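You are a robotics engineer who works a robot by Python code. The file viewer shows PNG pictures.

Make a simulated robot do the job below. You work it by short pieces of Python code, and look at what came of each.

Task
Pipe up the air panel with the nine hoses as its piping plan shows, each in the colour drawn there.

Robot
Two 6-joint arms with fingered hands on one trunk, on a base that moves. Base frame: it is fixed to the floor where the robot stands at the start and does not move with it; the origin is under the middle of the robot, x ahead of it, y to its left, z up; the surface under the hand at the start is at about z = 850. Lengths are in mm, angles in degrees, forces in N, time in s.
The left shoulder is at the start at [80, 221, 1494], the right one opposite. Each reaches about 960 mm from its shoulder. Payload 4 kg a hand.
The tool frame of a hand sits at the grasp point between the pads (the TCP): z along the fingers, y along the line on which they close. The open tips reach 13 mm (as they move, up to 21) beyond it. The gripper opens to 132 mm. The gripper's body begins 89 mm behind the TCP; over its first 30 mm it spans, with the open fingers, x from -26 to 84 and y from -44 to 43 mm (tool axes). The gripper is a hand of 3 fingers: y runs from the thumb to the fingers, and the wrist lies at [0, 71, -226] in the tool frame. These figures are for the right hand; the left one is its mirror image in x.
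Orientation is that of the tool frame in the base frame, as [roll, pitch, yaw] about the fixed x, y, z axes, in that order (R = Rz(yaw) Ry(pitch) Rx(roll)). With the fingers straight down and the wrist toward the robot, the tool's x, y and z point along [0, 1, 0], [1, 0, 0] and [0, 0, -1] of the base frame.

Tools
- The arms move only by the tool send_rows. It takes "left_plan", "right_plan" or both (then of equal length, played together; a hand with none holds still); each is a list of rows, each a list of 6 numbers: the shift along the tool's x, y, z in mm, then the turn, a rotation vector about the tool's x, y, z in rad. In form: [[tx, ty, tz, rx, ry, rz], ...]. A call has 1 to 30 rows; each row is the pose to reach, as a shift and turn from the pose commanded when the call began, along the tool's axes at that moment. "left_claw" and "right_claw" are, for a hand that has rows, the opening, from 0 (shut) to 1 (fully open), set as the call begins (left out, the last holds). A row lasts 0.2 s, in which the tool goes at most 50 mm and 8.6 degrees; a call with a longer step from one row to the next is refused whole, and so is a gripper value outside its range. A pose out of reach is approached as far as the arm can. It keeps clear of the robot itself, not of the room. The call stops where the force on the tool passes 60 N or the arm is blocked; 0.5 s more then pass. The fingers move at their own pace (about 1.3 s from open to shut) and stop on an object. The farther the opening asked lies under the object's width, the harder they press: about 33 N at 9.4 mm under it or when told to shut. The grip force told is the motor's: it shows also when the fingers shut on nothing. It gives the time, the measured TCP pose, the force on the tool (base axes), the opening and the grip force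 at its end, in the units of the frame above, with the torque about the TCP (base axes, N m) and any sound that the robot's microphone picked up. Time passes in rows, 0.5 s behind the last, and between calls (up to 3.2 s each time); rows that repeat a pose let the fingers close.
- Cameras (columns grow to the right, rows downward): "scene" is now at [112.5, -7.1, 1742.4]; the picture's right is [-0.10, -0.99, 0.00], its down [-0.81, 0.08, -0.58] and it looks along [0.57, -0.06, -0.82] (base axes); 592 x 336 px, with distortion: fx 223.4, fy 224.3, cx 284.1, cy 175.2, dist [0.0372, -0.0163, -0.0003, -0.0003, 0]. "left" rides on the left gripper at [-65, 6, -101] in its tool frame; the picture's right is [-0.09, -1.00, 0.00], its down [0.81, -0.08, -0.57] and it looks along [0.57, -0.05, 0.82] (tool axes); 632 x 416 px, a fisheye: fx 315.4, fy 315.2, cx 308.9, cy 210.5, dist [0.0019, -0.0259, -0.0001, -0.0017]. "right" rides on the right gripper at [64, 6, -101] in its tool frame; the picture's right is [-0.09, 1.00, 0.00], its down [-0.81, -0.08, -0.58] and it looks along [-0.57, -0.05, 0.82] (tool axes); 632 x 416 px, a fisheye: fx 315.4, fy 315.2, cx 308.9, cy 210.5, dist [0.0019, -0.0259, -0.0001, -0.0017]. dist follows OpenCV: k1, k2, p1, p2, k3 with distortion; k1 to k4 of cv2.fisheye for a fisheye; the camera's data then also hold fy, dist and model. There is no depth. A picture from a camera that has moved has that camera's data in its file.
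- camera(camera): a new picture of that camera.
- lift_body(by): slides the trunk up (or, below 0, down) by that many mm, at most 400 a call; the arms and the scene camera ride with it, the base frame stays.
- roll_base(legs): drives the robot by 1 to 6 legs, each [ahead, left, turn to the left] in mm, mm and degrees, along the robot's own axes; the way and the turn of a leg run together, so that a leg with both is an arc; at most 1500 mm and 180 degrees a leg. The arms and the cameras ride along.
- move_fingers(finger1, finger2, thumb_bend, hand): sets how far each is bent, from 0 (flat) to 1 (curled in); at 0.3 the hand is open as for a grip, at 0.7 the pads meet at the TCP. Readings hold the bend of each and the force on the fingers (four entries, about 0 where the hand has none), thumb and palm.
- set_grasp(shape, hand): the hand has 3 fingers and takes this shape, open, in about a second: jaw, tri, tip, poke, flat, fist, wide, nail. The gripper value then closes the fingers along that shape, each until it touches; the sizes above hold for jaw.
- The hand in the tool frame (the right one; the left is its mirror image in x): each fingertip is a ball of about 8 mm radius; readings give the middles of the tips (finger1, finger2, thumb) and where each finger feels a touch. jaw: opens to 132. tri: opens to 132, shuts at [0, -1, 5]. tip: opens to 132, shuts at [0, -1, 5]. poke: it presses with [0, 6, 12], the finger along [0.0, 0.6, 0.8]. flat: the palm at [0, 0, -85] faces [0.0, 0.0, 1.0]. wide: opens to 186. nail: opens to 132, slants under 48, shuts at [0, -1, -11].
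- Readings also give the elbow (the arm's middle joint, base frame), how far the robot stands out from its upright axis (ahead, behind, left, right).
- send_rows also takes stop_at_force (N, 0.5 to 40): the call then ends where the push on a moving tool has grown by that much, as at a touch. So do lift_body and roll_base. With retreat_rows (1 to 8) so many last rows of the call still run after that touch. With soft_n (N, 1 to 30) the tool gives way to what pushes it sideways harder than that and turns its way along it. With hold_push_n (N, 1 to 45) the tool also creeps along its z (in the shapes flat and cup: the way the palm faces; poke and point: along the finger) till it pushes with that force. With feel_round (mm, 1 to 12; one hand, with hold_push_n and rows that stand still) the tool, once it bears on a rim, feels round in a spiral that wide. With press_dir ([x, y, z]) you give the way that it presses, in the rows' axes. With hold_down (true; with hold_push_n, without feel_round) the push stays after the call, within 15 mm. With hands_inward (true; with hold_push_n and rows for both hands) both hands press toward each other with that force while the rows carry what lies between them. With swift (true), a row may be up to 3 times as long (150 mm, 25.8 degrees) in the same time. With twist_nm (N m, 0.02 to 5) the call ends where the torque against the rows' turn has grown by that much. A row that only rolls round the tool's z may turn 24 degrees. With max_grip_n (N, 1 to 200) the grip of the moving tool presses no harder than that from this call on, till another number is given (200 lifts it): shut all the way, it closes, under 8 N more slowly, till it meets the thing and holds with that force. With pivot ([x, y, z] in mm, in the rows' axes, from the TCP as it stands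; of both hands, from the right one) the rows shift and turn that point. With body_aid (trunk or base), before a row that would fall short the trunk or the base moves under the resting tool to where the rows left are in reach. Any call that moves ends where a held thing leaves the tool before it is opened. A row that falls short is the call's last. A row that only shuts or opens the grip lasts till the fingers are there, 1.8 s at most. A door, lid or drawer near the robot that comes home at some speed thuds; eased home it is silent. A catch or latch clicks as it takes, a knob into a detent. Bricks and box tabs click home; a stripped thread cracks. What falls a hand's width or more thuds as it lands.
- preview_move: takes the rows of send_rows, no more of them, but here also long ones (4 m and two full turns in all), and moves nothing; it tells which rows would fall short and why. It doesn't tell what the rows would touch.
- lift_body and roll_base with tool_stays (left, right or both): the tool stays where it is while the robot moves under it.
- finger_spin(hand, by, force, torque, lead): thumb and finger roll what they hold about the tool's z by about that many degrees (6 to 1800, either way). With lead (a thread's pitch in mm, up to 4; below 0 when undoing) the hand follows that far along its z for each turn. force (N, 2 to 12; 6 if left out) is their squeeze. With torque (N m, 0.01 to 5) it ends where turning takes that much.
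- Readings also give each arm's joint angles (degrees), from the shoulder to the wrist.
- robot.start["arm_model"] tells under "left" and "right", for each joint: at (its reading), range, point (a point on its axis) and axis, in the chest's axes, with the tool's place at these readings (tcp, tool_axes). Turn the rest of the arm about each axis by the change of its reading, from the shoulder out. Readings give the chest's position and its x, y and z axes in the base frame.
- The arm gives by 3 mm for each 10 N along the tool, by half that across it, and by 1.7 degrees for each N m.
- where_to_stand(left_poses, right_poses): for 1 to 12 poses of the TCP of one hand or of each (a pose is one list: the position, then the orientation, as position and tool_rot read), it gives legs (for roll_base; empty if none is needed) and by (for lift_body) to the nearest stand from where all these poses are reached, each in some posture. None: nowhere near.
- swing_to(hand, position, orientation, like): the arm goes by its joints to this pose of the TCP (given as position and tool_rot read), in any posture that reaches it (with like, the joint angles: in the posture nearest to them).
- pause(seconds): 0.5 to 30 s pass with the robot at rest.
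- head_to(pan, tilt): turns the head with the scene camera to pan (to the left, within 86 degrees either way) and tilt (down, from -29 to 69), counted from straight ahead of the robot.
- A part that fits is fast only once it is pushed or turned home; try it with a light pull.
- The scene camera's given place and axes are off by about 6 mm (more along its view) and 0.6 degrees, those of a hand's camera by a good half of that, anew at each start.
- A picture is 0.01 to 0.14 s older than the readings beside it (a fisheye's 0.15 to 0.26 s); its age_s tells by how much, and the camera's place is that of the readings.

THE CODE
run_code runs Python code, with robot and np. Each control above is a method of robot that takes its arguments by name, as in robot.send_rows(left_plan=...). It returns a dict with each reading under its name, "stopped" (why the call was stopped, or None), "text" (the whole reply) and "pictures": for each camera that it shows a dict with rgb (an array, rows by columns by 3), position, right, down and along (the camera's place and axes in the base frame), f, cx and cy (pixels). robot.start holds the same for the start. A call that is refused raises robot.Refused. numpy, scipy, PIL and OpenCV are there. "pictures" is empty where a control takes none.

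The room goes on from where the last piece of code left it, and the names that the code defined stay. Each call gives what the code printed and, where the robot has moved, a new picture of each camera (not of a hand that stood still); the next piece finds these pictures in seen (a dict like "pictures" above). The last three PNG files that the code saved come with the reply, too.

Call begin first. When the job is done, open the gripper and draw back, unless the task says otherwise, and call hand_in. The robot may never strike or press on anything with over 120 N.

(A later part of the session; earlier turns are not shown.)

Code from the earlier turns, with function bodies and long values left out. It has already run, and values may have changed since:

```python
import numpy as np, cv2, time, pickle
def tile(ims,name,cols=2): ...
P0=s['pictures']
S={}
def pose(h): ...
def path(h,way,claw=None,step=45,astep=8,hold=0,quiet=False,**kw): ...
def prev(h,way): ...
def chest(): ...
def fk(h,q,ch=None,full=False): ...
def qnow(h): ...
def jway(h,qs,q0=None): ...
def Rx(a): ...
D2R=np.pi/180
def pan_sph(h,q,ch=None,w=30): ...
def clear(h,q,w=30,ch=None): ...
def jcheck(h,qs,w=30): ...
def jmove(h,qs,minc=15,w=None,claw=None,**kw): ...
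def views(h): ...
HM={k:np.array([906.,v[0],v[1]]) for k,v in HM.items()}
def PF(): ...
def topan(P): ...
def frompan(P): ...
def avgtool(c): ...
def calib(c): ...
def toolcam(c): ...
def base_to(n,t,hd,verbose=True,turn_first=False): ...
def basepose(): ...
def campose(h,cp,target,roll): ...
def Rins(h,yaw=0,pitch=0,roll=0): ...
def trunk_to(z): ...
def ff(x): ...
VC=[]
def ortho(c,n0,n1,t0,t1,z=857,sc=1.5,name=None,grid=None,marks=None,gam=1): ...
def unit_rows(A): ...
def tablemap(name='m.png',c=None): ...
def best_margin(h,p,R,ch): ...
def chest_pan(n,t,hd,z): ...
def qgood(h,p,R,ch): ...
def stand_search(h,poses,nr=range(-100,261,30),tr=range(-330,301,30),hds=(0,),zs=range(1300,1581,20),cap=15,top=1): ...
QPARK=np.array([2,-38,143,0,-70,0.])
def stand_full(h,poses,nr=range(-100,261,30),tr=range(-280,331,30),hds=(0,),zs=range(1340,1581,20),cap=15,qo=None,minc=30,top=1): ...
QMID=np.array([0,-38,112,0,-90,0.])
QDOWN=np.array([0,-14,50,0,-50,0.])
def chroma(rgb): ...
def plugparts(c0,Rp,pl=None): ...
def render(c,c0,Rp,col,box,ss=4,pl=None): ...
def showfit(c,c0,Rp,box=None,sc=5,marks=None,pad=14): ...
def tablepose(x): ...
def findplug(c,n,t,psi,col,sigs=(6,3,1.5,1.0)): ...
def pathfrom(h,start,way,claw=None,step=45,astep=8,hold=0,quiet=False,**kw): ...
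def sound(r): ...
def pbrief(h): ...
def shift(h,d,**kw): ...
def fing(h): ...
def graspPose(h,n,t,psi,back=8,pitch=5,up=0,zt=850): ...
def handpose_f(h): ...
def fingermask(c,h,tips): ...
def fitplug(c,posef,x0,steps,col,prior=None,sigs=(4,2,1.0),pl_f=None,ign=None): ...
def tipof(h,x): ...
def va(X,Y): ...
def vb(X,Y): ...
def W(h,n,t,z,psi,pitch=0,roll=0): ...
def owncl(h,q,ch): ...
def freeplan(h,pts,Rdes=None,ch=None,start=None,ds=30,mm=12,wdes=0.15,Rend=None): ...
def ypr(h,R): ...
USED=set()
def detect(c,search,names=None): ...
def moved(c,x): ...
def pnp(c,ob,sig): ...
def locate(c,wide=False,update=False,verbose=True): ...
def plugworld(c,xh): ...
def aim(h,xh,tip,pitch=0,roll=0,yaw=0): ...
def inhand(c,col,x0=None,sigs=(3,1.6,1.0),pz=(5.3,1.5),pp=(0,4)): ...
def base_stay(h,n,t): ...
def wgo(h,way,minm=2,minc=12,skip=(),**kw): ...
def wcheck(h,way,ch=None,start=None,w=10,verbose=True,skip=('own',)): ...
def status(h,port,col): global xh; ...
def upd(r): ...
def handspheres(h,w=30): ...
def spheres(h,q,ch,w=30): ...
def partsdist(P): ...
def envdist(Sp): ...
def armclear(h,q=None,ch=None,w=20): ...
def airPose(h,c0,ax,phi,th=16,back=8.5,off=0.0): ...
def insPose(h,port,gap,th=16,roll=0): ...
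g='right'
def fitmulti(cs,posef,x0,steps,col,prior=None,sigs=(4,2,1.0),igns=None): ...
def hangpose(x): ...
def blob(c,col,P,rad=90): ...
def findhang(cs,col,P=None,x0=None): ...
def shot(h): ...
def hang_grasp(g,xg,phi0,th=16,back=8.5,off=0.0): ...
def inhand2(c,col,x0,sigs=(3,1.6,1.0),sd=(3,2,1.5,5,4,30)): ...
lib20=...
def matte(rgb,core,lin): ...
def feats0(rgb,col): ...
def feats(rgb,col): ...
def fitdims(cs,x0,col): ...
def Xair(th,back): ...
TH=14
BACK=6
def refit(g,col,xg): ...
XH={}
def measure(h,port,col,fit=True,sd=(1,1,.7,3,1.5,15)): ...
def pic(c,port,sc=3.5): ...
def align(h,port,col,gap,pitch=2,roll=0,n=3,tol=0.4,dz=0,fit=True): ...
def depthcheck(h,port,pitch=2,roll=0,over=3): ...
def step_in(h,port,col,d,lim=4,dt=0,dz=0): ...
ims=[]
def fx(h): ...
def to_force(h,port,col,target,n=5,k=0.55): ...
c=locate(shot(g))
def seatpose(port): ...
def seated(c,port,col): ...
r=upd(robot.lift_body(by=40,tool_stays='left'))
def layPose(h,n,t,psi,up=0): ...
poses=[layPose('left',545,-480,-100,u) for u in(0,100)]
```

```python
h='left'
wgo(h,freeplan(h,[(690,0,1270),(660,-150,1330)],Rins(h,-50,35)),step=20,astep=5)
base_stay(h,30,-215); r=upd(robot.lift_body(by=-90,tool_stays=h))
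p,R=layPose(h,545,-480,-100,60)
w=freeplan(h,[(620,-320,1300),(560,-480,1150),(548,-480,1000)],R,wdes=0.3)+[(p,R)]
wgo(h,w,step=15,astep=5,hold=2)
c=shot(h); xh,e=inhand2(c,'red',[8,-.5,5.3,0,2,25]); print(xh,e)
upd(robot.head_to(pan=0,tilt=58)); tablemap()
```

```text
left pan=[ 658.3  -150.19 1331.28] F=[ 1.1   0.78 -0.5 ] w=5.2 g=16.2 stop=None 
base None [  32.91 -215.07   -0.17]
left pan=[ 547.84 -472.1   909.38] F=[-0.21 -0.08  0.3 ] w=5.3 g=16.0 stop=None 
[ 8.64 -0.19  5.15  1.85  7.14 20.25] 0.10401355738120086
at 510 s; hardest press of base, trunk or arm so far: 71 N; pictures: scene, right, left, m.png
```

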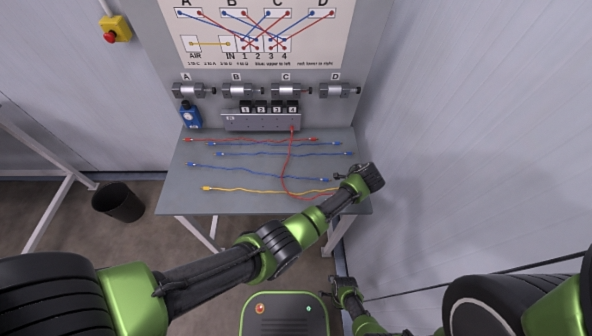

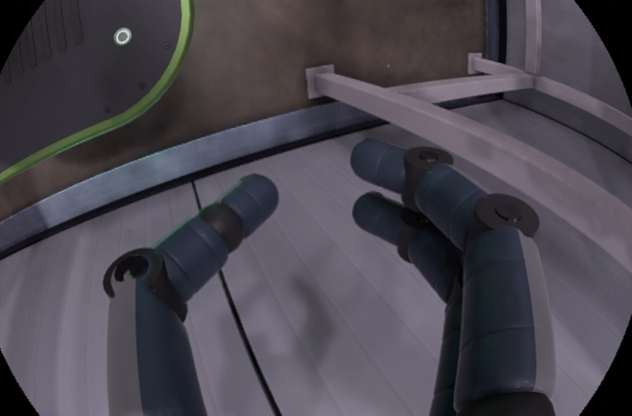

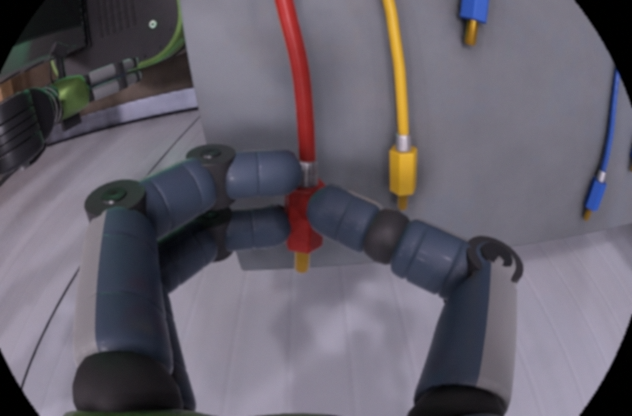

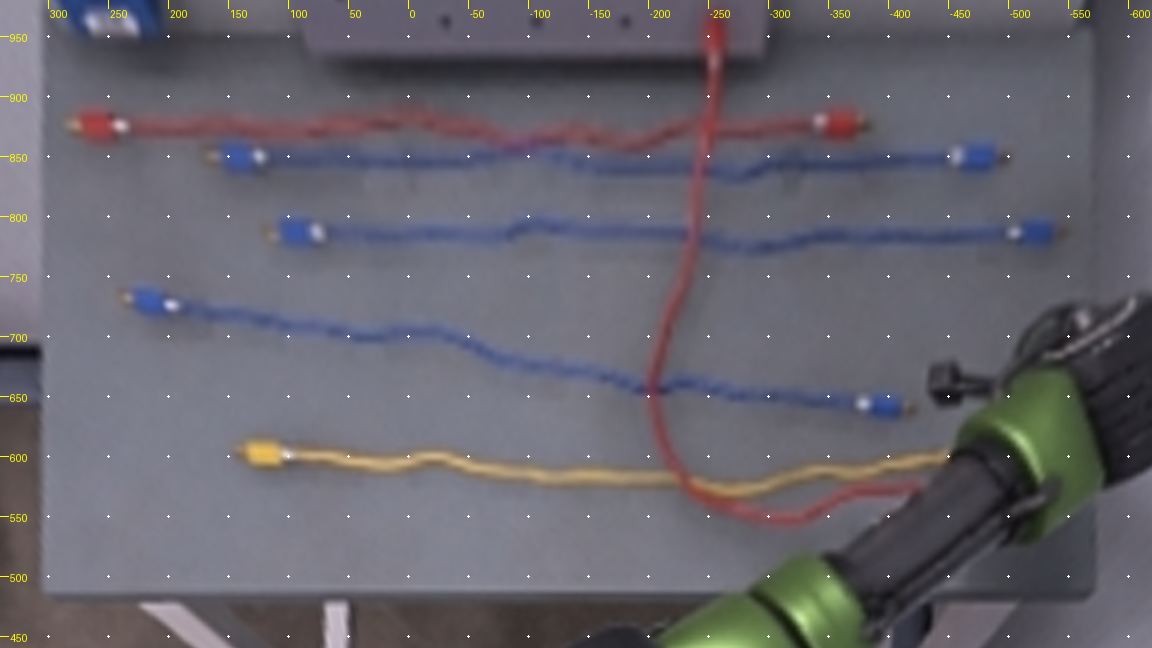

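```python
def setdown(h):
    z=topan(pose(h)[0])[2]; shift(h,[0,0,860-z],step=12,quiet=True)
    r=shift(h,[0,0,-16],step=1.5,stop_at_force=2.5)
    shift(h,[0,0,0.5],claw=0.2,hold=6,quiet=True); shift(h,[0,0,12],step=4,quiet=True); shift(h,[0,0,60],step=20,hold=2)
setdown(h)
c=shot(h); x,e=findplug(c,545,-480,-100,'red'); print(x,e)
poses=[graspPose('left',845,-472,-90,pitch=0,up=u) for u in(0,70)]
st=stand_full('left',poses,nr=range(-100,231,30),top=3); print(st)
for s_ in st[:1]:
    ch=chest_pan(*s_[:4]); q=qgood('left',poses[0][0]-PF()@[4,0,-2.5],poses[0][1],ch)[0]; Sp=pan_sph('left',q,ch); print(q,{k:(round(v.min()),v.argmin()) for k,v in envdist(Sp).items()},(Sp[:,1]-Sp[:,3]).min())
```

```text
left pan=[ 548.28 -471.74  854.08] F=[-0.37 -1.47  1.  ] w=5.2 g=15.5 stop=stopped in row 8 (left hand): the force on the tool changed by as much as was asked; the commanded pose now lies on the row's line, as far along as the tool got 
left pan=[ 545.46 -470.92  926.48] F=[-0.33 -0.26  0.4 ] w=26.6 g=0.0 stop=None 
[ 536.84 -480.73  -81.21] 0.06876421354616588
[(170.0, -280.0, 0.0, 1340.0, 16.0)]
[ -37.76   52.97   31.95  -29.16  -54.67 -131.61] {'wall': (279, np.int64(16)), 'panel': (41, np.int64(16)), 'parts': (55, np.int64(27)), 'gusset': (591, np.int64(42)), 'estop': (851, np.int64(42)), 'conduit': (906, np.int64(42)), 'table': (29, np.int64(7)), 'legs': (220, np.int64(10))} -522.2466912468619
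at 518 s; hardest press of base, trunk or arm so far: 71 N; pictures: scene, left
```

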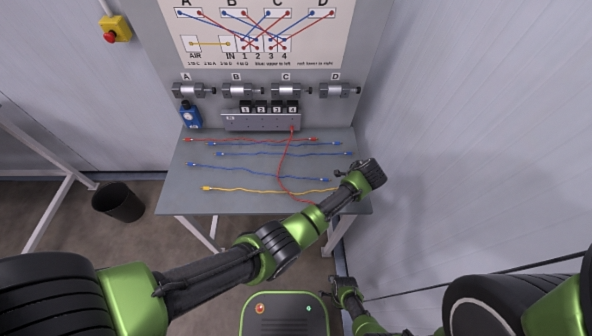

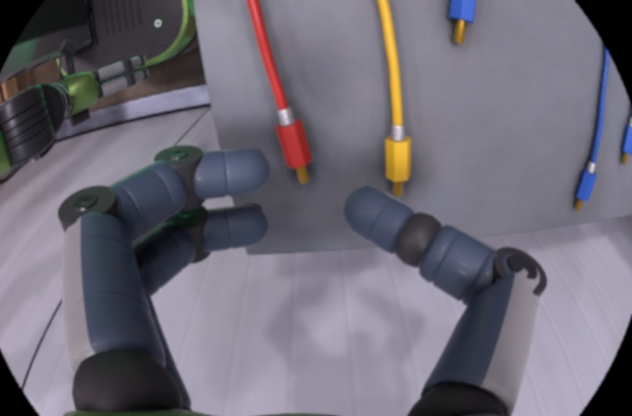

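```python
lib22 = r'''
QOUT=np.array([55,-12,125,0,-80,0.])
def shape(h,name,claw):
    if S[h+'_shape']!=name: upd(robot.set_grasp(shape=name,hand=h)); shift(h,[0,0,0],claw=claw,hold=5,quiet=True)
def hover(h,n,t,psi,col,up=60,via=None,minc=12):
    shape(h,'nail',0.2)
    p,R=graspPose(h,n,t,psi,pitch=0,up=up); q,m=qgood(h,p-PF()@[4,0,-2.5],R,chest()); assert m>2,(q,m)
    if via=='line': wgo(h,[(p+[0,0,40],R),(p,R)],claw=0.2,step=30,minc=minc,quiet=True)
    else:
        q2,m2=qgood(h,p+[0,0,50],R,chest())
        jmove(h,[q2 if m2>2 else q],claw=0.2,minc=minc,quiet=True)
    pathfrom(h,pose(h),[(p,R)],hold=3,step=25,quiet=True)
    c=shot(h); x,e=findplug(c,n,t,psi,col); print('plug',x,round(e,3)); 
    return c,x,e
def pick(h,c,x,col,back=7,w=0.19,gf=14):
    p,R=graspPose(h,*x,back=back,pitch=0,up=22); pathfrom(h,(c['tp'],c['tR']),[(p,R)],claw=w,step=15,hold=3,quiet=True)
    c=shot(h); x2,e=findplug(c,*x,col,sigs=(3,1.5,1.0)); print('plug',x2,round(e,3)); assert np.abs(x2-x).max()<6 and e<0.2
    p,R=graspPose(h,*x2,back=back,pitch=0,up=7)
    q,m=qgood(h,p-PF()@[4,0,5],R,chest()); cl=armclear(h,q); assert m>1 and cl[0]>5,(m,cl)
    pathfrom(h,(c['tp'],c['tR']),[(p,R)],hold=2,step=8,quiet=True)
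    shift(h,[0,0,-12],step=1.5,stop_at_force=2.5,quiet=True); z=topan(pose(h)[0])[2]; print('touch z',round(z,1),S[h+'_touch'])
    assert z<851.0,'stands on something'
    upd(robot.send_rows(**{h+'_plan':[[0]*6]*8,h+'_claw':0.0},max_grip_n=5,hold_push_n=3))
    r=shift(h,[0,0,14],step=3.5,hold=1,quiet=True); assert not r['stopped'],r['stopped']
    upd(robot.send_rows(**{h+'_plan':[[0]*6]*6,h+'_claw':0.0},max_grip_n=gf)); print(pbrief(h),fing(h))
    c=shot(h); XH[h],e=inhand2(c,col,[back+.5,0,5.3,0,0,10]); print('in hand',XH[h],round(e,3))
    return showfit(toolcam(c),*handpose_f(h)(XH[h]),sc=3.5)
'''
open('lib22.py','w').write(lib22); exec(lib22)
wgo(h,[W(h,560,-350,1050,-70,15),W(h,620,-100,1100,-20,30)],step=30)
jmove('left',[QPARK,QOUT],claw=0.25)
jmove('right',[QMID,QPARK],minc=15)
poses=[graspPose('right',846,140,90,pitch=0,up=u) for u in(0,110)]
st=stand_full('right',poses,nr=range(-100,231,30),top=3); print(st)
```

```text
left pan=[ 617.95 -101.23 1101.18] F=[ 0.31  0.07 -0.1 ] w=26.6 g=0.1 stop=None 
left p=[ 456.   142.2 1056. ] rot=[105.1  -0.1 108.2] F=[0.4 0.5 0.9] w=33.2 g=0.1 q=[ 12 -33   0 139   0 -71   0] stop=None
right p=[ 489.  -387.3 1063.6] rot=[104.9  -0.1  93.9] F=[ 0.5  1.3 -0.3] w=27.5 g=0.0 q=[  2 -39   0 143   0 -69   0] stop=None
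[(200.0, -70.0, 0.0, 1360.0, 18.5), (200.0, -70.0, 0.0, 1340.0, 25.1), (230.0, -100.0, 0.0, 1360.0, 20.2)]
at 533 s; hardest press of base, trunk or arm so far: 71 N; pictures: scene, right, left
```

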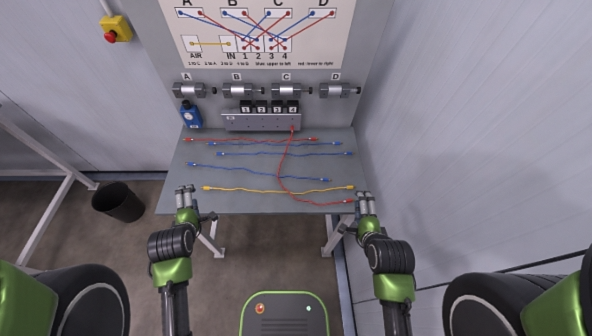

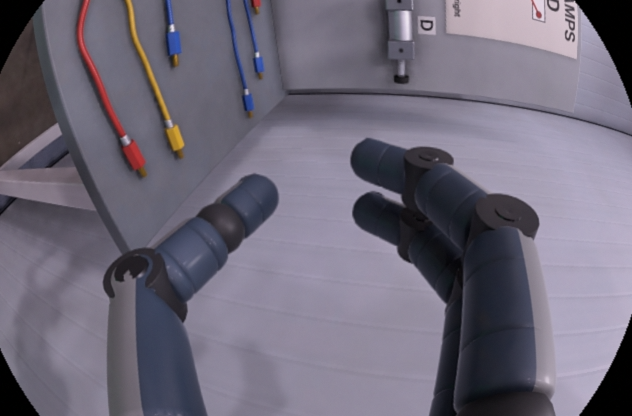

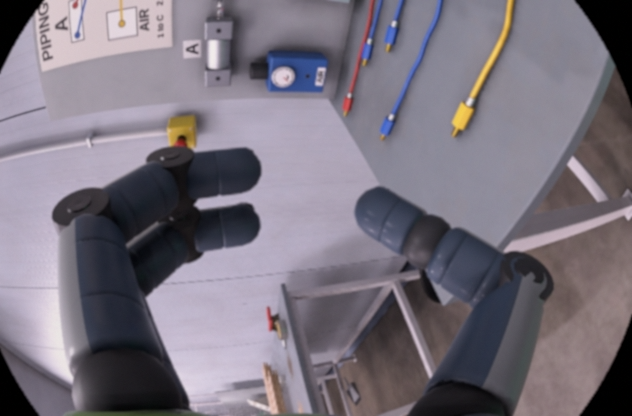

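```python
lib23 = r'''
def jmove(h,qs,minc=15,w=None,claw=None,**kw):
    if w is None: w=int(max(S[h+'_grip_width'],0 if claw is None else claw*132)//10*10)
    c=jcheck(h,qs,w); c0=clear(h,qnow(h),w)
    if c[0]<min(minc,c0[0]-2): raise RuntimeError(f'clearance {c}')
    way=jway(h,qs); k=max(1,int(np.ceil(len(way)/28))); tx=prev(h,way[::-1][::k][::-1])
    if 'fall short' in tx: raise RuntimeError(tx[:300])
    r=path(h,way,claw=claw,**kw)
    if r['stopped'] or np.abs(qnow(h)-qs[-1]).max()>8: raise RuntimeError(f"joint move ended at {qnow(h)} {r['stopped']}")
    return r
def bodycheck(n,t,hd,z,minc=20):
    """both arms ride along from here to that stand"""
    b=basepose(); z0=S['chest position'][2]; worst=(999,)
    for k in np.linspace(0.1,1,10):
        ch=chest_pan(*(b+(np.array([n,t,hd])-b)*k),z0+(z-z0)*k)
        for h_ in('left','right'):
            Sp=pan_sph(h_,qnow(h_),ch,30); D=envdist(Sp); D['rwall']=Sp[:,1]+655-Sp[:,3]
            for kk,v in D.items():
                if v.min()<worst[0]: worst=(v.min(),h_,kk,int(v.argmin()),k)
    if worst[0]<minc: raise RuntimeError(f'body move: {worst}')
def stand(n,t,z=None,hd=0,minc=20):
    z0=S['chest position'][2]; z=z0 if z is None else z; b=basepose()
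    if z>z0: bodycheck(*b,z,minc); trunk_to(z)
    bodycheck(n,t,hd,S['chest position'][2],minc); 
    if base_to(n,t,hd): raise RuntimeError('base stopped')
    if z<z0: bodycheck(*basepose(),z,minc); trunk_to(z)
'''
open('lib23.py','w').write(lib23); exec(lib23)
QOUT=np.array([50,5,125,0,-90,0.])
jmove('left',[np.array([5,0,130,0,-85,0.]),QOUT],quiet=True)
g='right'; shape(g,'nail',0.2)
stand(200,-70,1460)
p,R=graspPose(g,846,140,90,pitch=0,up=160); q,m=qgood(g,p,R,chest()); print(q,m,jcheck(g,[q]))
w=jway(g,[q]); print(np.array([topan(a) for a,b in w[::3]]))
```

```text
base None [188.64 -75.32   0.13]
[ -39.7    53.09   37.87  -28.16  -61.04 -132.99] 25.86953965035797 (np.float64(-2.7574877357203587), 'parts', 16)
[[ 623.89 -291.76 1046.38]
 [ 678.56 -245.76 1003.43]
 [ 727.33 -193.52  966.97]
 [ 768.42 -137.91  938.7 ]
 [ 800.99  -81.82  920.38]
 [ 825.06  -27.7   913.69]
 [ 841.24   22.61  920.03]
 [ 850.46   68.11  940.36]
 [ 853.65  108.6   974.98]]
at 546 s; hardest press of base, trunk or arm so far: 71 N; pictures: scene, right, left
```

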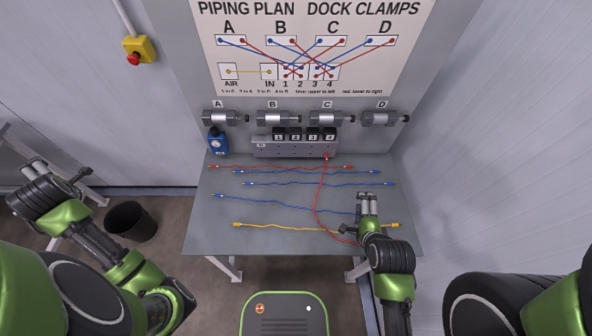

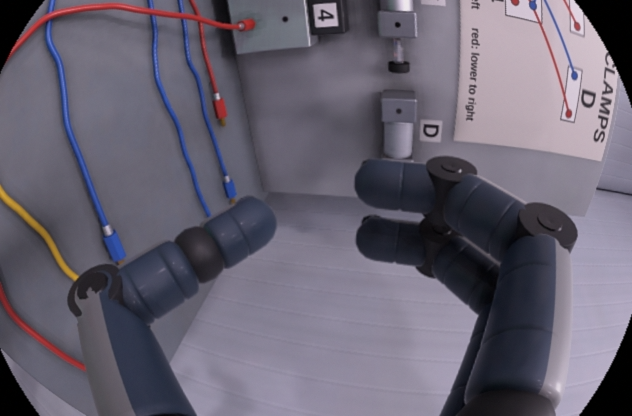

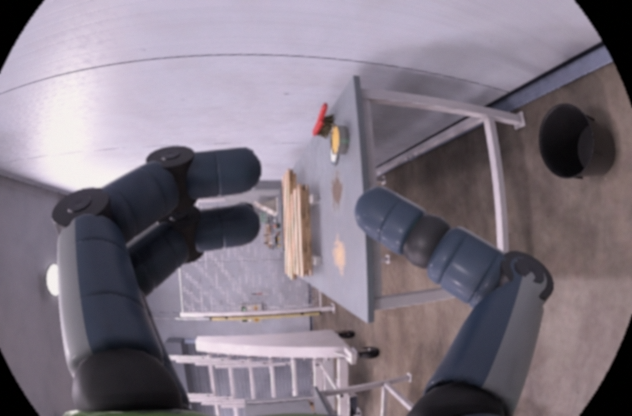

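```python
lib24 = r'''
def hybrid(h,pts,Rg,ch=None,start=None,q0=None,f0=0,f1=1):
    """TCP along pts (panel frame); wrist joints blend to those of the goal pose between fractions f0..f1"""
    ch=chest() if ch is None else ch; p0,R0=pose(h) if start is None else start
    off=PF()@[4,0,-2.5]; q=(qnow(h) if start is None else qgood(h,p0-off,R0,ch)[0]).copy(); w0=q[3:].copy()
    P=[p0]+[frompan(p) for p in pts]; qg,m=qgood(h,P[-1]-off,Rg,ch); assert qg is not None and m>1,('goal',qg,m)
    s_=np.r_[0,np.cumsum([np.linalg.norm(b-a)+1e-3 for a,b in zip(P[:-1],P[1:])])]
    n=int(max(2,np.ceil(s_[-1]/30),np.ceil(np.abs(qg[3:]-w0).max()/6/(f1-f0)))); way=[]
    for i in range(1,n+1):
        u=i/n; p=np.array([np.interp(u*s_[-1],s_,[a[k] for a in P]) for k in range(3)])
        q[3:]=w0+(qg[3:]-w0)*np.clip((u-f0)/(f1-f0),0,1)
        for it in range(25):
            pp,RR,pt,ax=fk(h,q,ch,True); e=p-off-pp
            if np.linalg.norm(e)<0.1: break
            J=np.cross(ax[:3],pp-pt[:3]).T; d=np.degrees(np.linalg.solve(J.T@J+30*np.eye(3),J.T@e)); q[:3]+=d*min(1,10/np.abs(d).max())
        way.append((p,RR))
    way[-1]=(P[-1],Rg); return way
def hover(h,n,t,psi,col,up=60,via=(),minc=12,hi=50):
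    p,R=graspPose(h,n,t,psi,pitch=0,up=up)
    wgo(h,hybrid(h,list(via)+[topan(p)+[0,0,hi],topan(p)],R,f1=0.9),claw=0.2,minc=minc,quiet=True,hold=1)
    pathfrom(h,pose(h),[(p,R)],hold=3,step=25,quiet=True)
    c=shot(h); x,e=findplug(c,n,t,psi,col); print('plug',x,round(e,3))
    return c,x,e
'''
open('lib24.py','w').write(lib24); exec(lib24)
wgo(g,hybrid(g,[(720,-50,1080),(780,100,1030)],Rins(g,80,0)))
c=locate(shot(g),wide=True,update=True)
stand(*basepose()[:2],1370)
c,x,e=hover(g,846,140,90,'blue',hi=15)
showfit(c,*tablepose(x),pad=30,sc=3).save('a.png')
```

```text
right pan=[ 780.06   99.18 1029.88] F=[-0.48 -0.65 -0.2 ] w=26.9 g=0.1 stop=None 
locate: no holes
base None [188.64 -75.32   0.03]
plug [841.56 135.39  89.86] 0.055
at 557 s; hardest press of base, trunk or arm so far: 71 N; pictures: scene, right, left, a.png
```

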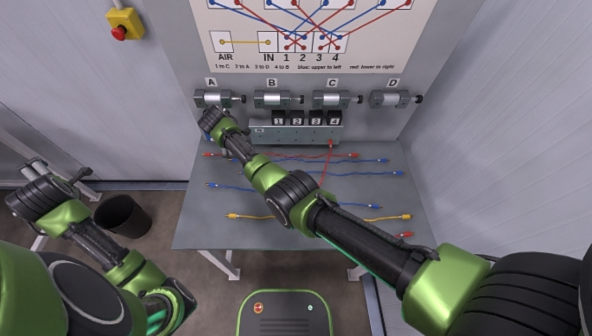

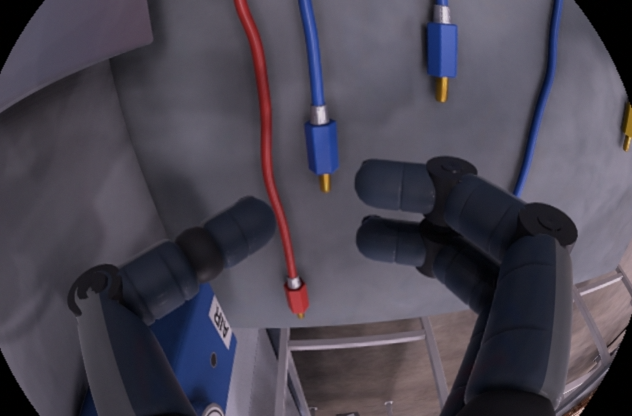

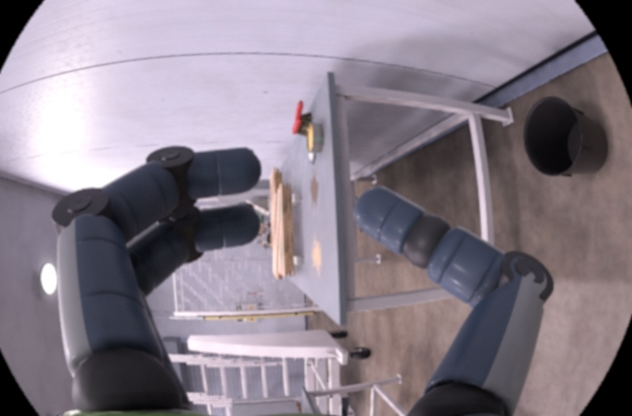

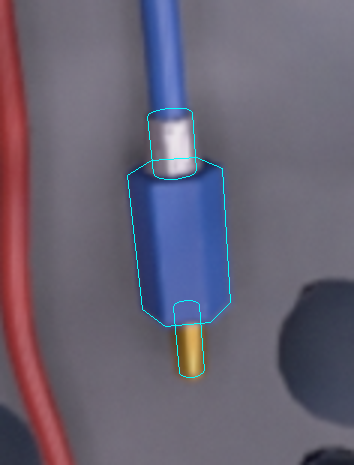

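```python
im=pick(g,c,x,'blue',w=0.17); im.save('a.png')
```

```text
plug [841.33 134.54  89.67] 0.075
touch z 848.6 [None, None, [0.0, -18.8, -1.6]]
right pan=[841.08 126.99 862.28] F=[-0.47  0.26 -0.3 ] w=2.0 g=14.4 stop=None tips=[[12.0, 2.8, -13.7], [-12.2, 13.4, -8.7], [0.1, -9.1, -13.1]] ff=[0.0, 8.6, 0.0, 0.0, 9.0, 0.0] touch=[None, [-8.5, 7.9, -1.8], [-4.8, -6.1, -4.0]]
in hand [  4.55   1.32   4.63  -4.84   0.36 -11.12] 0.165
at 566 s; hardest press of base, trunk or arm so far: 71 N; pictures: scene, right, a.png
```

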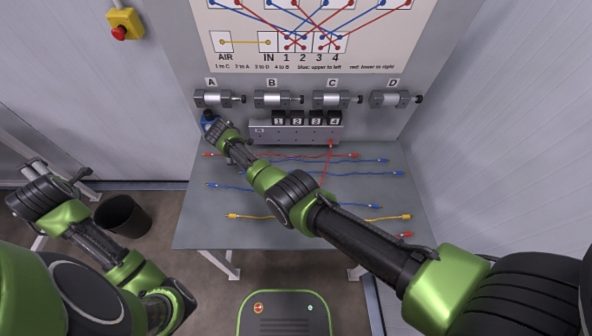

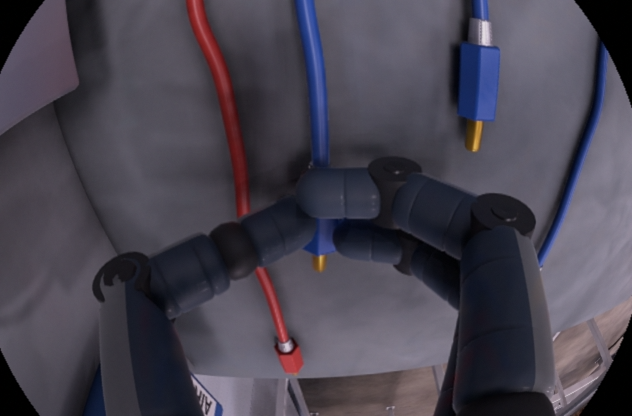

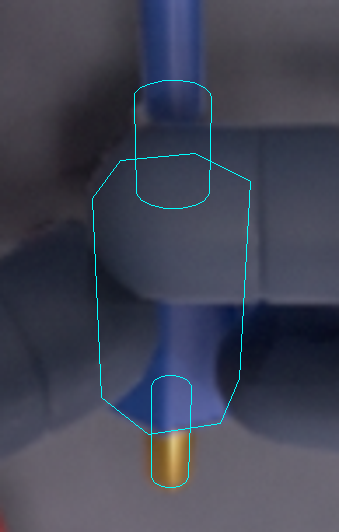

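```python
def setdown(h,up=60):
    z=topan(pose(h)[0])[2]
    if z>861: shift(h,[0,0,860-z],step=12,quiet=True)
    r=shift(h,[0,0,-16],step=1.5,stop_at_force=2.5)
    shift(h,[0,0,0.3],claw=0.18,hold=6,quiet=True); shift(h,[0,0,12],step=4,quiet=True); shift(h,[0,0,up],step=20,hold=3)
setdown(g,40)
c=shot(g); x,e=findplug(c,*x,'blue'); print(x,e)
def pick(h,c,x,col,back=8,w=0.19,gf=14,pitch=5,roll=0):
    def GP(x,up):
        p,R=graspPose(h,*x,back=back,pitch=pitch,up=up); return p,R@Rx(roll*D2R)
    pathfrom(h,(c['tp'],c['tR']),[GP(x,22)],claw=w,step=15,hold=3,quiet=True)
    c=shot(h); x2,e=findplug(c,*x,col,sigs=(3,1.5,1.0)); print('plug',x2,round(e,3)); assert np.abs(x2-x).max()<6 and e<0.2
    p,R=GP(x2,7)
    q,m=qgood(h,p-PF()@[4,0,5],R,chest()); cl=armclear(h,q); assert m>1 and cl[0]>5,(m,cl)
    pathfrom(h,(c['tp'],c['tR']),[(p,R)],hold=2,step=8,quiet=True)
    shift(h,[0,0,-12],step=1.5,stop_at_force=2.5,quiet=True); z=topan(pose(h)[0])[2]; print('touch z',round(z,1),S[h+'_touch'])
    assert z<851.5,'stands on something'
    upd(robot.send_rows(**{h+'_plan':[[0]*6]*8,h+'_claw':0.0},max_grip_n=5,hold_push_n=3)); print(' shut',fing(h))
    r=shift(h,[0,0,14],step=3.5,hold=1,quiet=True); assert not r['stopped'],r['stopped']; print(' lifted',fing(h))
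    for f in(9,gf): upd(robot.send_rows(**{h+'_plan':[[0]*6]*6,h+'_claw':0.0},max_grip_n=f))
    print(pbrief(h),fing(h))
    c=shot(h); XH[h],e=inhand2(c,col,[back,0,5.3,0,0,10]); print('in hand',XH[h],round(e,3))
    return showfit(toolcam(c),*handpose_f(h)(XH[h]),sc=3.5)
im=pick(g,c,x,'blue',w=0.18); im.save('a.png')
```

```text
right pan=[842.14 128.38 856.48] F=[ 0.66 -0.38 -0.1 ] w=1.2 g=13.9 stop=stopped in row 5 (right hand): the force on the tool changed by as much as was asked; the commanded pose now lies on the row's line, as far along as the tool got 
right pan=[841.98 126.08 908.88] F=[-0.44  0.55  0.1 ] w=23.4 g=0.0 stop=None 
[840.88 135.89  86.89] 0.06056010129121595
plug [839.44 134.7   86.89] 0.093
touch z 848.9 None
 shut tips=[[11.4, 10.4, -11.1], [-11.9, 12.8, -11.3], [-0.1, -12.8, -11.4]] ff=[2.1, 3.9, 0.2, 0.1, 6.0, 0.1] touch=[[11.0, 5.2, -10.1], [-10.7, 7.4, -7.4], [-0.1, -6.9, -9.2]]
 lifted tips=[[12.5, 10.3, -11.5], [-11.3, 12.0, -10.8], [0.0, -11.9, -13.2]] ff=[1.3, 2.3, 0.1, 0.0, 3.2, 0.0] touch=[[9.2, 5.1, -5.9], [-7.8, 7.5, -4.9], [0.1, -5.7, -9.1]]
right pan=[840.69 129.75 861.98] F=[ 0.2  -0.02  0.6 ] w=6.1 g=14.1 stop=None tips=[[11.7, 9.6, -10.7], [-12.7, 12.2, -9.9], [-0.1, -9.9, -13.5]] ff=[5.6, 7.2, 0.0, 0.0, 11.4, 0.0] touch=[[7.0, 5.1, -5.7], [-7.4, 5.7, -3.5], [-0.4, -4.8, -10.5]]
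in hand [ 7.92 -0.45  5.47 -2.58  0.74 -7.28] 0.429
at 585 s; hardest press of base, trunk or arm so far: 71 N; pictures: scene, right, a.png
```

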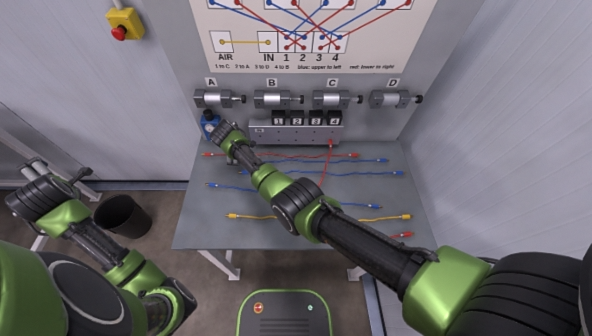

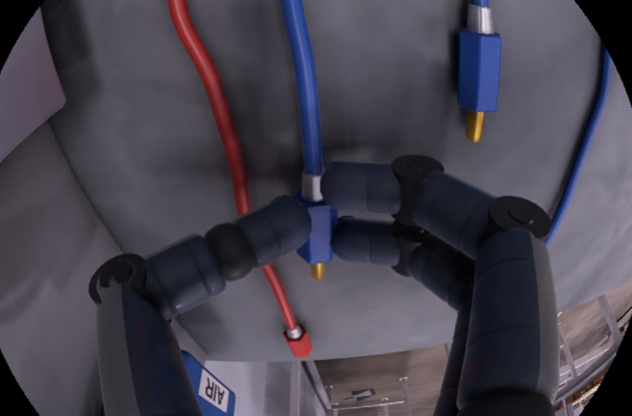

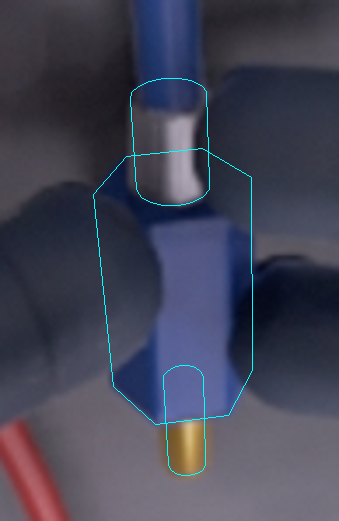

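```python
c=shot(g); im=c['rgb'].astype(float)
for nm,(u,v) in dict(top=(320,235),side=(307,250),finger=(360,188),finger2=(370,240),thumb=(280,222),table=(400,100),brass=(318,270),other=(480,70),rear=(320,203)).items():
    R_,G_,B_=im[v-2:v+3,u-2:u+3].mean((0,1)); s_=R_+G_+B_+25; print(nm,np.round([R_,G_,B_]),round((B_-R_)/s_,2),round((B_-G_)/s_,2))
for nm,cc_,(u,v) in(('L plug',P0['left'],(339,68)),('L finger',P0['left'],(120,270)),('L finger bright',VC[0],(125,300)),('R finger bright',VC[1],(515,300)),('air',VC[0],(215,290))):
    R_,G_,B_=cc_['rgb'][v-2:v+3,u-2:u+3].astype(float).mean((0,1)); s_=R_+G_+B_+25; print(nm,np.round([R_,G_,B_]),round((B_-R_)/s_,2),round((B_-G_)/s_,2))
```

```text
top [ 67.  73. 122.] 0.19 0.17
side [21. 36. 83.] 0.38 0.29
finger [40. 42. 53.] 0.08 0.07
finger2 [22. 24. 35.] 0.13 0.1
thumb [33. 35. 48.] 0.1 0.09
table [60. 60. 70.] 0.04 0.05
brass [166. 128.  65.] -0.26 -0.16
other [ 46.  69. 139.] 0.33 0.25
rear [13. 17. 43.] 0.31 0.27
L plug [ 60.  95. 188.] 0.35 0.25
L finger [34. 38. 51.] 0.11 0.09
L finger bright [70. 75. 95.] 0.09 0.07
R finger bright [68. 73. 96.] 0.11 0.09
air [ 45.  72. 135.] 0.32 0.23
at 585 s; hardest press of base, trunk or arm so far: 71 N; pictures: none, as the robot has not moved
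```

```python
lib20=lib20.replace("elif col=='blue': body=ramp((B-R)/s_,0.12,0.32)","elif col=='blue': body=ramp((B-G)/s_,0.08,0.19)").replace("(R-G) if col=='red' else (B-R)","(R-G) if col=='red' else (B-G-0.06*(R+G+B))")
open('lib20.py','w').write(lib20); exec(lib20)
print(inhand2(c,'blue',XH[g]))
wgo(g,[W(g,825,120,960,80,12)],step=15)
bodycheck(*basepose(),1586); trunk_to(1586)
w=freeplan(g,[(815,90,1300),(810,60,1480),(800,50,1560),(720,-70,1595)],Rins(g,40,55)); wcheck(g,w)
wgo(g,w,step=15,astep=4,hold=2); print(ypr(g,pose(g)[1]),fing(g))
```

```text
(array([ 7.63, -0.47,  5.94, -2.46,  0.5 , -7.17]), 0.06927649768428604)
right pan=[826.66 119.66 959.58] F=[-0.5   0.06 -0.2 ] w=6.0 g=13.7 stop=None 
margin (11.3, array([ 728.,  -58., 1592.]), array([ -42.,   45.,  136.,  -57., -104., -125.])) clear (63, 'panel', 16, array([ 826.,  117., 1188.])) jump 7
right pan=[ 720.39  -72.99 1594.38] F=[ 0.2  -0.02 -0.4 ] w=1.5 g=13.9 stop=None 
[ 53.  52. -29.] tips=[[12.4, 2.7, -15.4], [-12.7, 12.2, -9.9], [0.3, -9.8, -12.1]] ff=[0.6, 10.3, 0.0, 0.1, 9.7, 0.1] touch=[[6.8, -1.3, -8.7], [-6.5, 6.8, -3.3], [-2.5, -5.8, -7.6]]
at 600 s; hardest press of base, trunk or arm so far: 71 N; pictures: scene, right, left
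```

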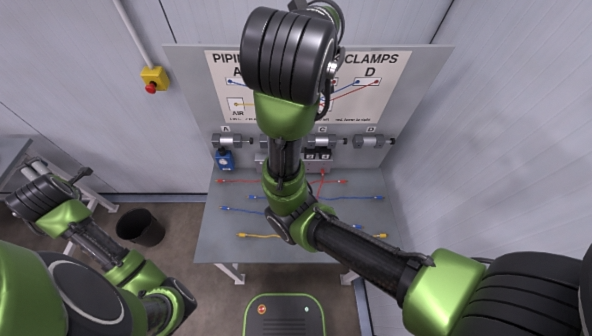

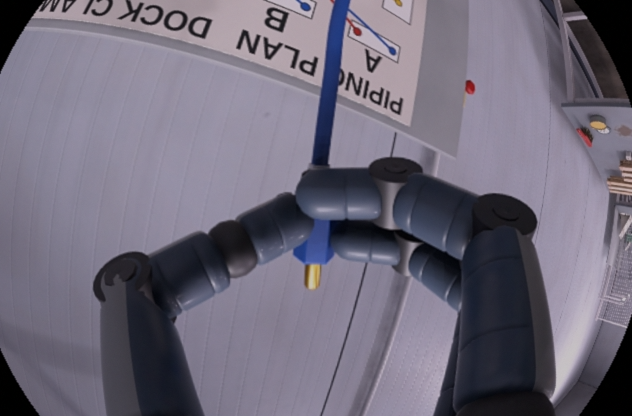

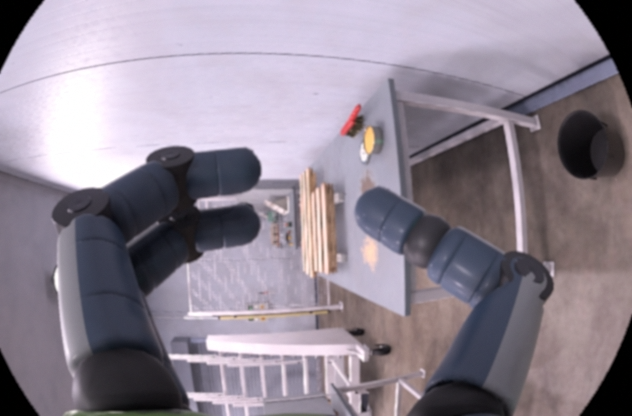

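```python
lib25 = r'''
def hang_guess(G):
    p,R=pose(G); sg=1 if G=='left' else -1; a=PF().T@(sg*R[:,0]); P=topan(p)
    return P+np.r_[-a[:2]*52,-598]
def air_look(g,col,P,phi,via=()):
    shape(g,'jaw',0.5)
    p,R=airPose(g,P+[0,0,5],[0,0,-1],phi,TH,BACK); p=p-90*R[:,2]
    wgo(g,hybrid(g,list(via)+[topan(p)],R),claw=0.5,hold=3,quiet=True)
    cs=[]
    for d in([0,0,0],[0,45*(1 if g=='left' else 1),0]):
        if any(d): pathfrom(g,pose(g),[(p+R@np.array(d,float),R)],step=20,hold=3,quiet=True)
        c=shot(g); c2=locate(c,wide=True,update=not any(d)); cs.append(c2 or c)
    xg,e=findhang(cs,col,P); print('hang',xg,round(e,3))
    tile([showfit(c,*hangpose(xg),sc=3,pad=25) for c in cs],'a.png')
    return cs,xg,e
def air_grip(g,col,cs,xg,phi0,gf=(6,14,22)):
    (p,R),phi=hang_grasp(g,xg,phi0,TH,BACK); q,m=qgood(g,p,R,chest()); print('phi',round(phi),np.round(q),round(m)); assert m>3
    c=cs[-1]; wcheck(g,[(p-50*R[:,2],R),(p,R)])
    pathfrom(g,(c['tp'],c['tR']),[(p-70*R[:,2],R),(p-25*R[:,2],R)],claw=0.33,step=15,hold=4,quiet=True)
    cd,xg,e=refit(g,col,xg); (p,R),phi=hang_grasp(g,xg,phi,TH,BACK); print(' ',xg,round(e,3))
    pathfrom(g,(cd['tp'],cd['tR']),[(p,R)],claw=0.27,step=8,hold=4,quiet=True)
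    for i in range(3):
        cd,xg,e=refit(g,col,xg); (p,R),phi=hang_grasp(g,xg,phi,TH,BACK); d=R.T@(p-cd['tp']); print(' ',xg,round(e,3),'off',d)
        if abs(d[0])<.6 and abs(d[2])<.6 and abs(d[1])<1.2: break
        pathfrom(g,(cd['tp'],cd['tR']),[(p,R)],hold=4,quiet=True)
    assert e<0.2
    XH[g]=Xair(TH,BACK)
    for f in gf:
        upd(robot.send_rows(**{g+'_plan':[[0]*6]*7,g+'_claw':0.0},max_grip_n=f))
        c=shot(g); XH[g],e=inhand2(c,col,XH[g]); print('  grip',f,XH[g],round(e,3))
    print(pbrief(g),fing(g))
    return showfit(toolcam(c),*handpose_f(g)(XH[g]),sc=3.5)
'''
open('lib25.py','w').write(lib25); exec(lib25)
TH=15; BACK=6
P=hang_guess('right'); print(P)
jmove('left',[np.array([5,0,130,0,-85,0.]),np.array([2,-25,135,0,-75,0.])],quiet=True)
cs,xg,e=air_look('left','blue',P,-30); print(fing('right'))
```

```text
[700.88 -98.82 996.38]
locate ['IN', '1U', '2U', '4U', '1L', '2L'] x [ 0.36  3.84 -0.17  0.02  0.03 -0.08] err 0.09
locate ['IN', 'AIR', '1U', '2U', '3U', '4U', '1L', '2L', '3L'] x [-0.37 -0.96  0.18 -0.04 -0.05  0.12] err 0.23
hang [705.63 -86.74 996.1    0.27  -1.58  37.64] 0.061
tips=[[12.4, 2.7, -15.4], [-12.7, 12.2, -9.9], [0.3, -9.8, -12.1]] ff=[0.6, 10.2, 0.0, 0.0, 9.8, 0.0] touch=[[6.9, -1.2, -8.5], [-7.1, 6.6, -3.1], [-1.4, -5.3, -7.8]]
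at 616 s; hardest press of base, trunk or arm so far: 71 N; pictures: scene, left, a.png
```

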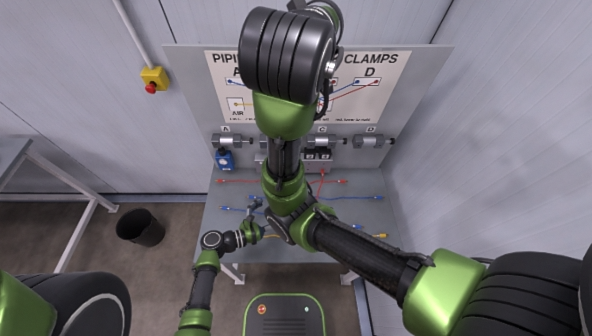

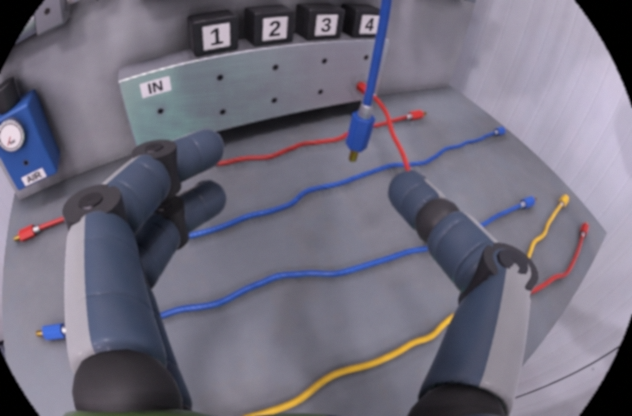

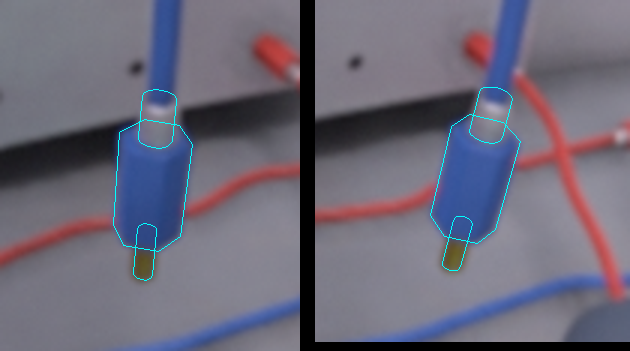

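```python
im=air_grip('left','blue',cs,xg,-30); im.save('a.png'); print(fing('right'))
```

```text
phi -8 [-31. -12.  82. 118. -19. -25.] 7
margin (2.3, array([ 653.,  -80., 1015.]), array([-37., -20.,  90., 127., -14., -32.])) clear (144, 'table', 28, array([ 701.,  -86., 1003.])) jump 20
  [705.68 -88.64 996.23   0.85  -1.9   39.77] 0.069
  [706.51 -89.08 995.18   0.81  -1.69  41.47] 0.082 off [ 0.02 -2.61  0.18]
  [707.02 -89.21 994.52   1.    -1.4   41.24] 0.096 off [1.4  0.21 0.61]
  [707.31 -89.35 994.18   1.02  -1.28  41.05] 0.093 off [0.56 0.67 1.68]
  grip 6 [  6.39   0.13  -6.04   3.11 -14.53  32.28] 0.111
  grip 14 [  6.7   -0.04  -5.79   3.56 -13.73  34.34] 0.111
  grip 22 [  6.6   -0.24  -5.71   3.57 -14.08  34.12] 0.106
left pan=[703.16 -87.53 999.88] F=[0.21 0.08 0.2 ] w=8.2 g=15.3 stop=None tips=[[-11.6, 11.4, 4.9], [11.2, 13.3, 5.2], [0.3, -12.2, 3.4]] ff=[6.6, 7.6, 0.0, 0.0, 14.8, 0.1] touch=[[-9.9, 5.7, 3.8], [11.9, 6.5, 5.3], [0.1, -6.5, 3.8]]
tips=[[12.3, 1.7, -15.5], [-12.7, 12.2, -9.9], [-0.2, -8.5, -11.6]] ff=[0.8, 10.4, 0.0, 0.0, 10.5, 0.1] touch=[[7.0, -0.7, -8.6], [-8.0, 7.0, -2.6], [-2.1, -4.7, -6.9]]
at 629 s; hardest press of base, trunk or arm so far: 71 N; pictures: scene, left, a.png
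```

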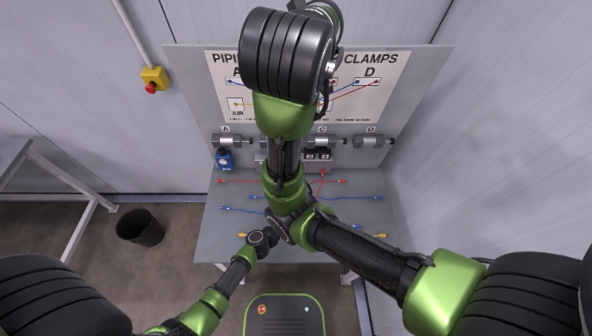

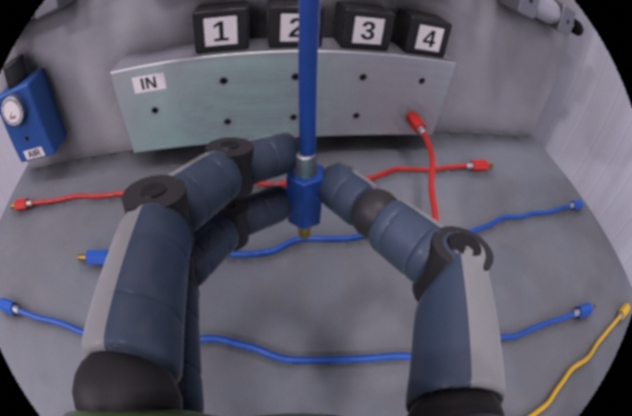

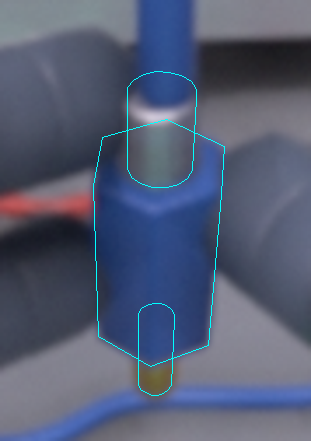

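```python
w=freeplan('right',[(700,-200,1520),(680,-380,1370),(680,-400,1220)],Rins('right',-20,35))
wgo('right',w,step=15,astep=4); print(fing('right'))
p,R=aim('left',XH['left'],[790,-130,1030],pitch=2)
w=hybrid('left',[topan(p)],R); wcheck('left',w); print(np.array([ypr('left',b) for a,b in w[::4]]))
wgo('left',w,astep=6)
ch=chest_pan(200,-210,0,1530)
for gap in(100,-16): print(qgood('left',*aim('left',XH['left'],HM['4U']+[-gap,0,0],pitch=2),ch))
for psi in(0,-30,150,180,210): print(psi,qgood('right',*layPose('right',660,-510,psi,30),ch))
```

```text
right pan=[ 681.74 -402.04 1220.08] F=[ 0.33  0.26 -0.9 ] w=1.0 g=14.2 stop=None 
tips=[[12.3, 1.7, -15.5], [-12.7, 12.2, -9.9], [-0.2, -8.5, -11.6]] ff=[0.0, 10.6, 0.1, 0.0, 10.5, 0.1] touch=[None, [-6.6, 6.7, -2.7], [-2.9, -5.0, -6.7]]
margin (9.9, array([ 756., -129., 1033.]), array([ -40.,   27.,   67.,  -43., -105.,  -55.])) clear (68, 'arm', 30, array([ 755., -129., 1032.])) jump 4
[[135. -77. -31.]
 [ 74. -61. -80.]
 [ 56. -38. -83.]
 [ 44. -15. -75.]
 [ 30.   4. -59.]
 [ 15.  17. -37.]
 [ -1.  19.  -7.]]
left pan=[ 755.07 -130.73 1031.48] F=[ 0.88 -0.2   0.9 ] w=8.3 g=15.1 stop=None 
(array([ -38.01,   26.14,   63.86,  -42.61, -101.41,  -54.  ]), np.float64(13.588902683039365))
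(None, np.float64(-58.92400534491808))
0 (array([  1.23,  -0.83,  88.82, -40.26, -87.48, -89.49]), np.float64(27.52274613917318))
-30 (array([   1.88,    4.91,   82.22,  -36.18, -105.21,  -65.88]), np.float64(9.794094466933728))
150 (array([ 22.14,   0.36,  87.48,  40.21, -83.14,  94.49]), np.float64(31.85994444178401))
180 (array([  20.95,    6.03,   80.83,   37.94, -100.74,   71.59]), np.float64(14.2646664596313))
210 (array([  17.76,   10.61,   75.02,   28.56, -114.57,   47.45]), np.float64(0.4349997611079317))
at 651 s; hardest press of base, trunk or arm so far: 71 N; pictures: scene, right, left
```

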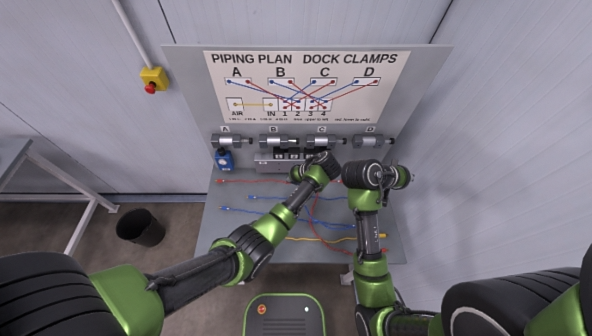

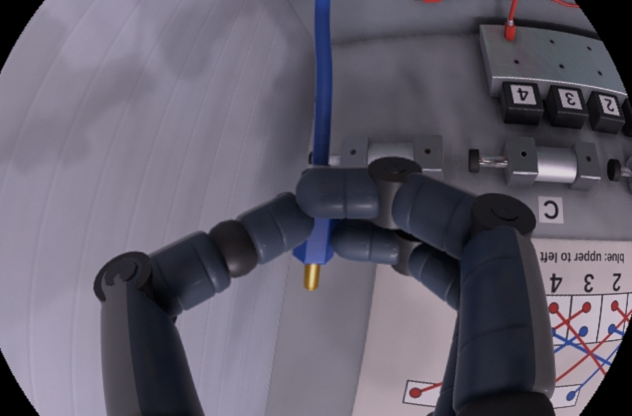

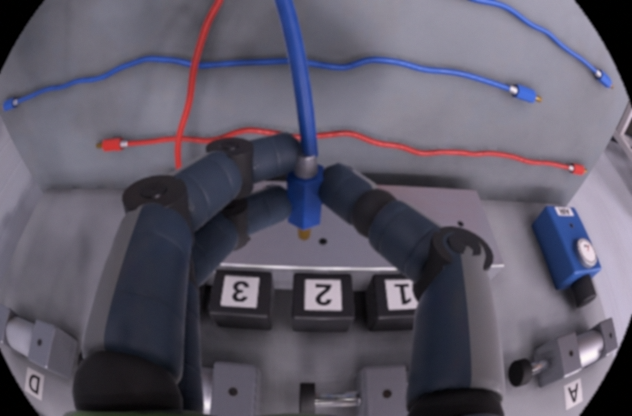

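```python
base_stay('both',215,-215)
wgo('right',hybrid('right',[(690,-480,1100),(690,-490,1010)],Rins('right',-20,3)))
r=upd(robot.lift_body(by=-95,tool_stays='left')); print(pbrief('right'),S['chest position'])
p,R=layPose('right',700,-495,-20,15); wgo('right',[(p,R)],step=15)
setdown('right',70)
c=shot('right'); x,e=findplug(c,700,-495,-20,'blue'); print(x,e)
tablemap()
```

```text
base None [ 207.07 -171.28    0.15]
margin (1.3, array([ 683., -410., 1208.]), array([ -24.,   -3.,  127.,  -73., -114.,  -74.])) clear (39, 'arm', 28, array([ 687., -450., 1147.])) jump 3
Traceback (most recent call last):
  File "code98", line 3, in <module>
    wgo('right',hybrid('right',[(690,-480,1100),(690,-490,1010)],Rins('right',-20,3)))
    ~~~^^^^^^^^^^^^^^^^^^^^^^^^^^^^^^^^^^^^^^^^^^^^^^^^^^^^^^^^^^^^^^^^^^^^^^^^^^^^^^^
  File "code66", line 5, in wgo
    wcheck(h,way,skip=tuple(skip)+('own',)); raise RuntimeError('path check failed')
                                             ^^^^^^^^^^^^^^^^^^^^^^^^^^^^^^^^^^^^^^^
RuntimeError: path check failed
at 654 s; hardest press of base, trunk or arm so far: 71 N; pictures: scene
```

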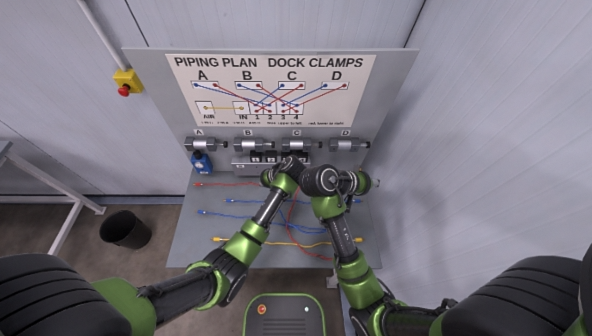

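```python
wgo('right',hybrid('right',[(690,-480,1130),(690,-490,1010)],Rins('right',-20,3)),minm=0)
base_stay('both',215,-215)
r=upd(robot.lift_body(by=-95,tool_stays='left')); print(pbrief('right'),S['chest position'])
p,R=layPose('right',700,-495,-20,15); wgo('right',[(p,R)],step=15)
setdown('right',70)
c=shot('right'); x,e=findplug(c,700,-495,-20,'blue'); print(x,e)
tablemap()
```

```text
right pan=[ 691.53 -490.33 1011.28] F=[-0.57  0.27 -1.1 ] w=0.5 g=14.3 stop=None 
base None [ 214.32 -216.81   -0.15]
right pan=[ 691.89 -489.87  916.28] F=[-0.2   0.02 -0.8 ] w=0.5 g=14.3 stop=None [242.0, -188.3, 1491.5]
right pan=[ 693.47 -490.96  865.58] F=[ 0.86 -0.4   0.6 ] w=0.5 g=13.9 stop=None 
right pan=[ 693.02 -490.5   855.58] F=[-0.42 -0.15  0.2 ] w=0.5 g=14.1 stop=stopped in row 4 (right hand): the force on the tool changed by as much as was asked; the commanded pose now lies on the row's line, as far along as the tool got 
right pan=[ 692.88 -490.89  936.78] F=[-0.07 -0.6   0.4 ] w=23.3 g=0.1 stop=None 
[ 699.7  -496.57  -34.91] 0.07196219041209884
at 669 s; hardest press of base, trunk or arm so far: 71 N; pictures: scene, right, m.png
```

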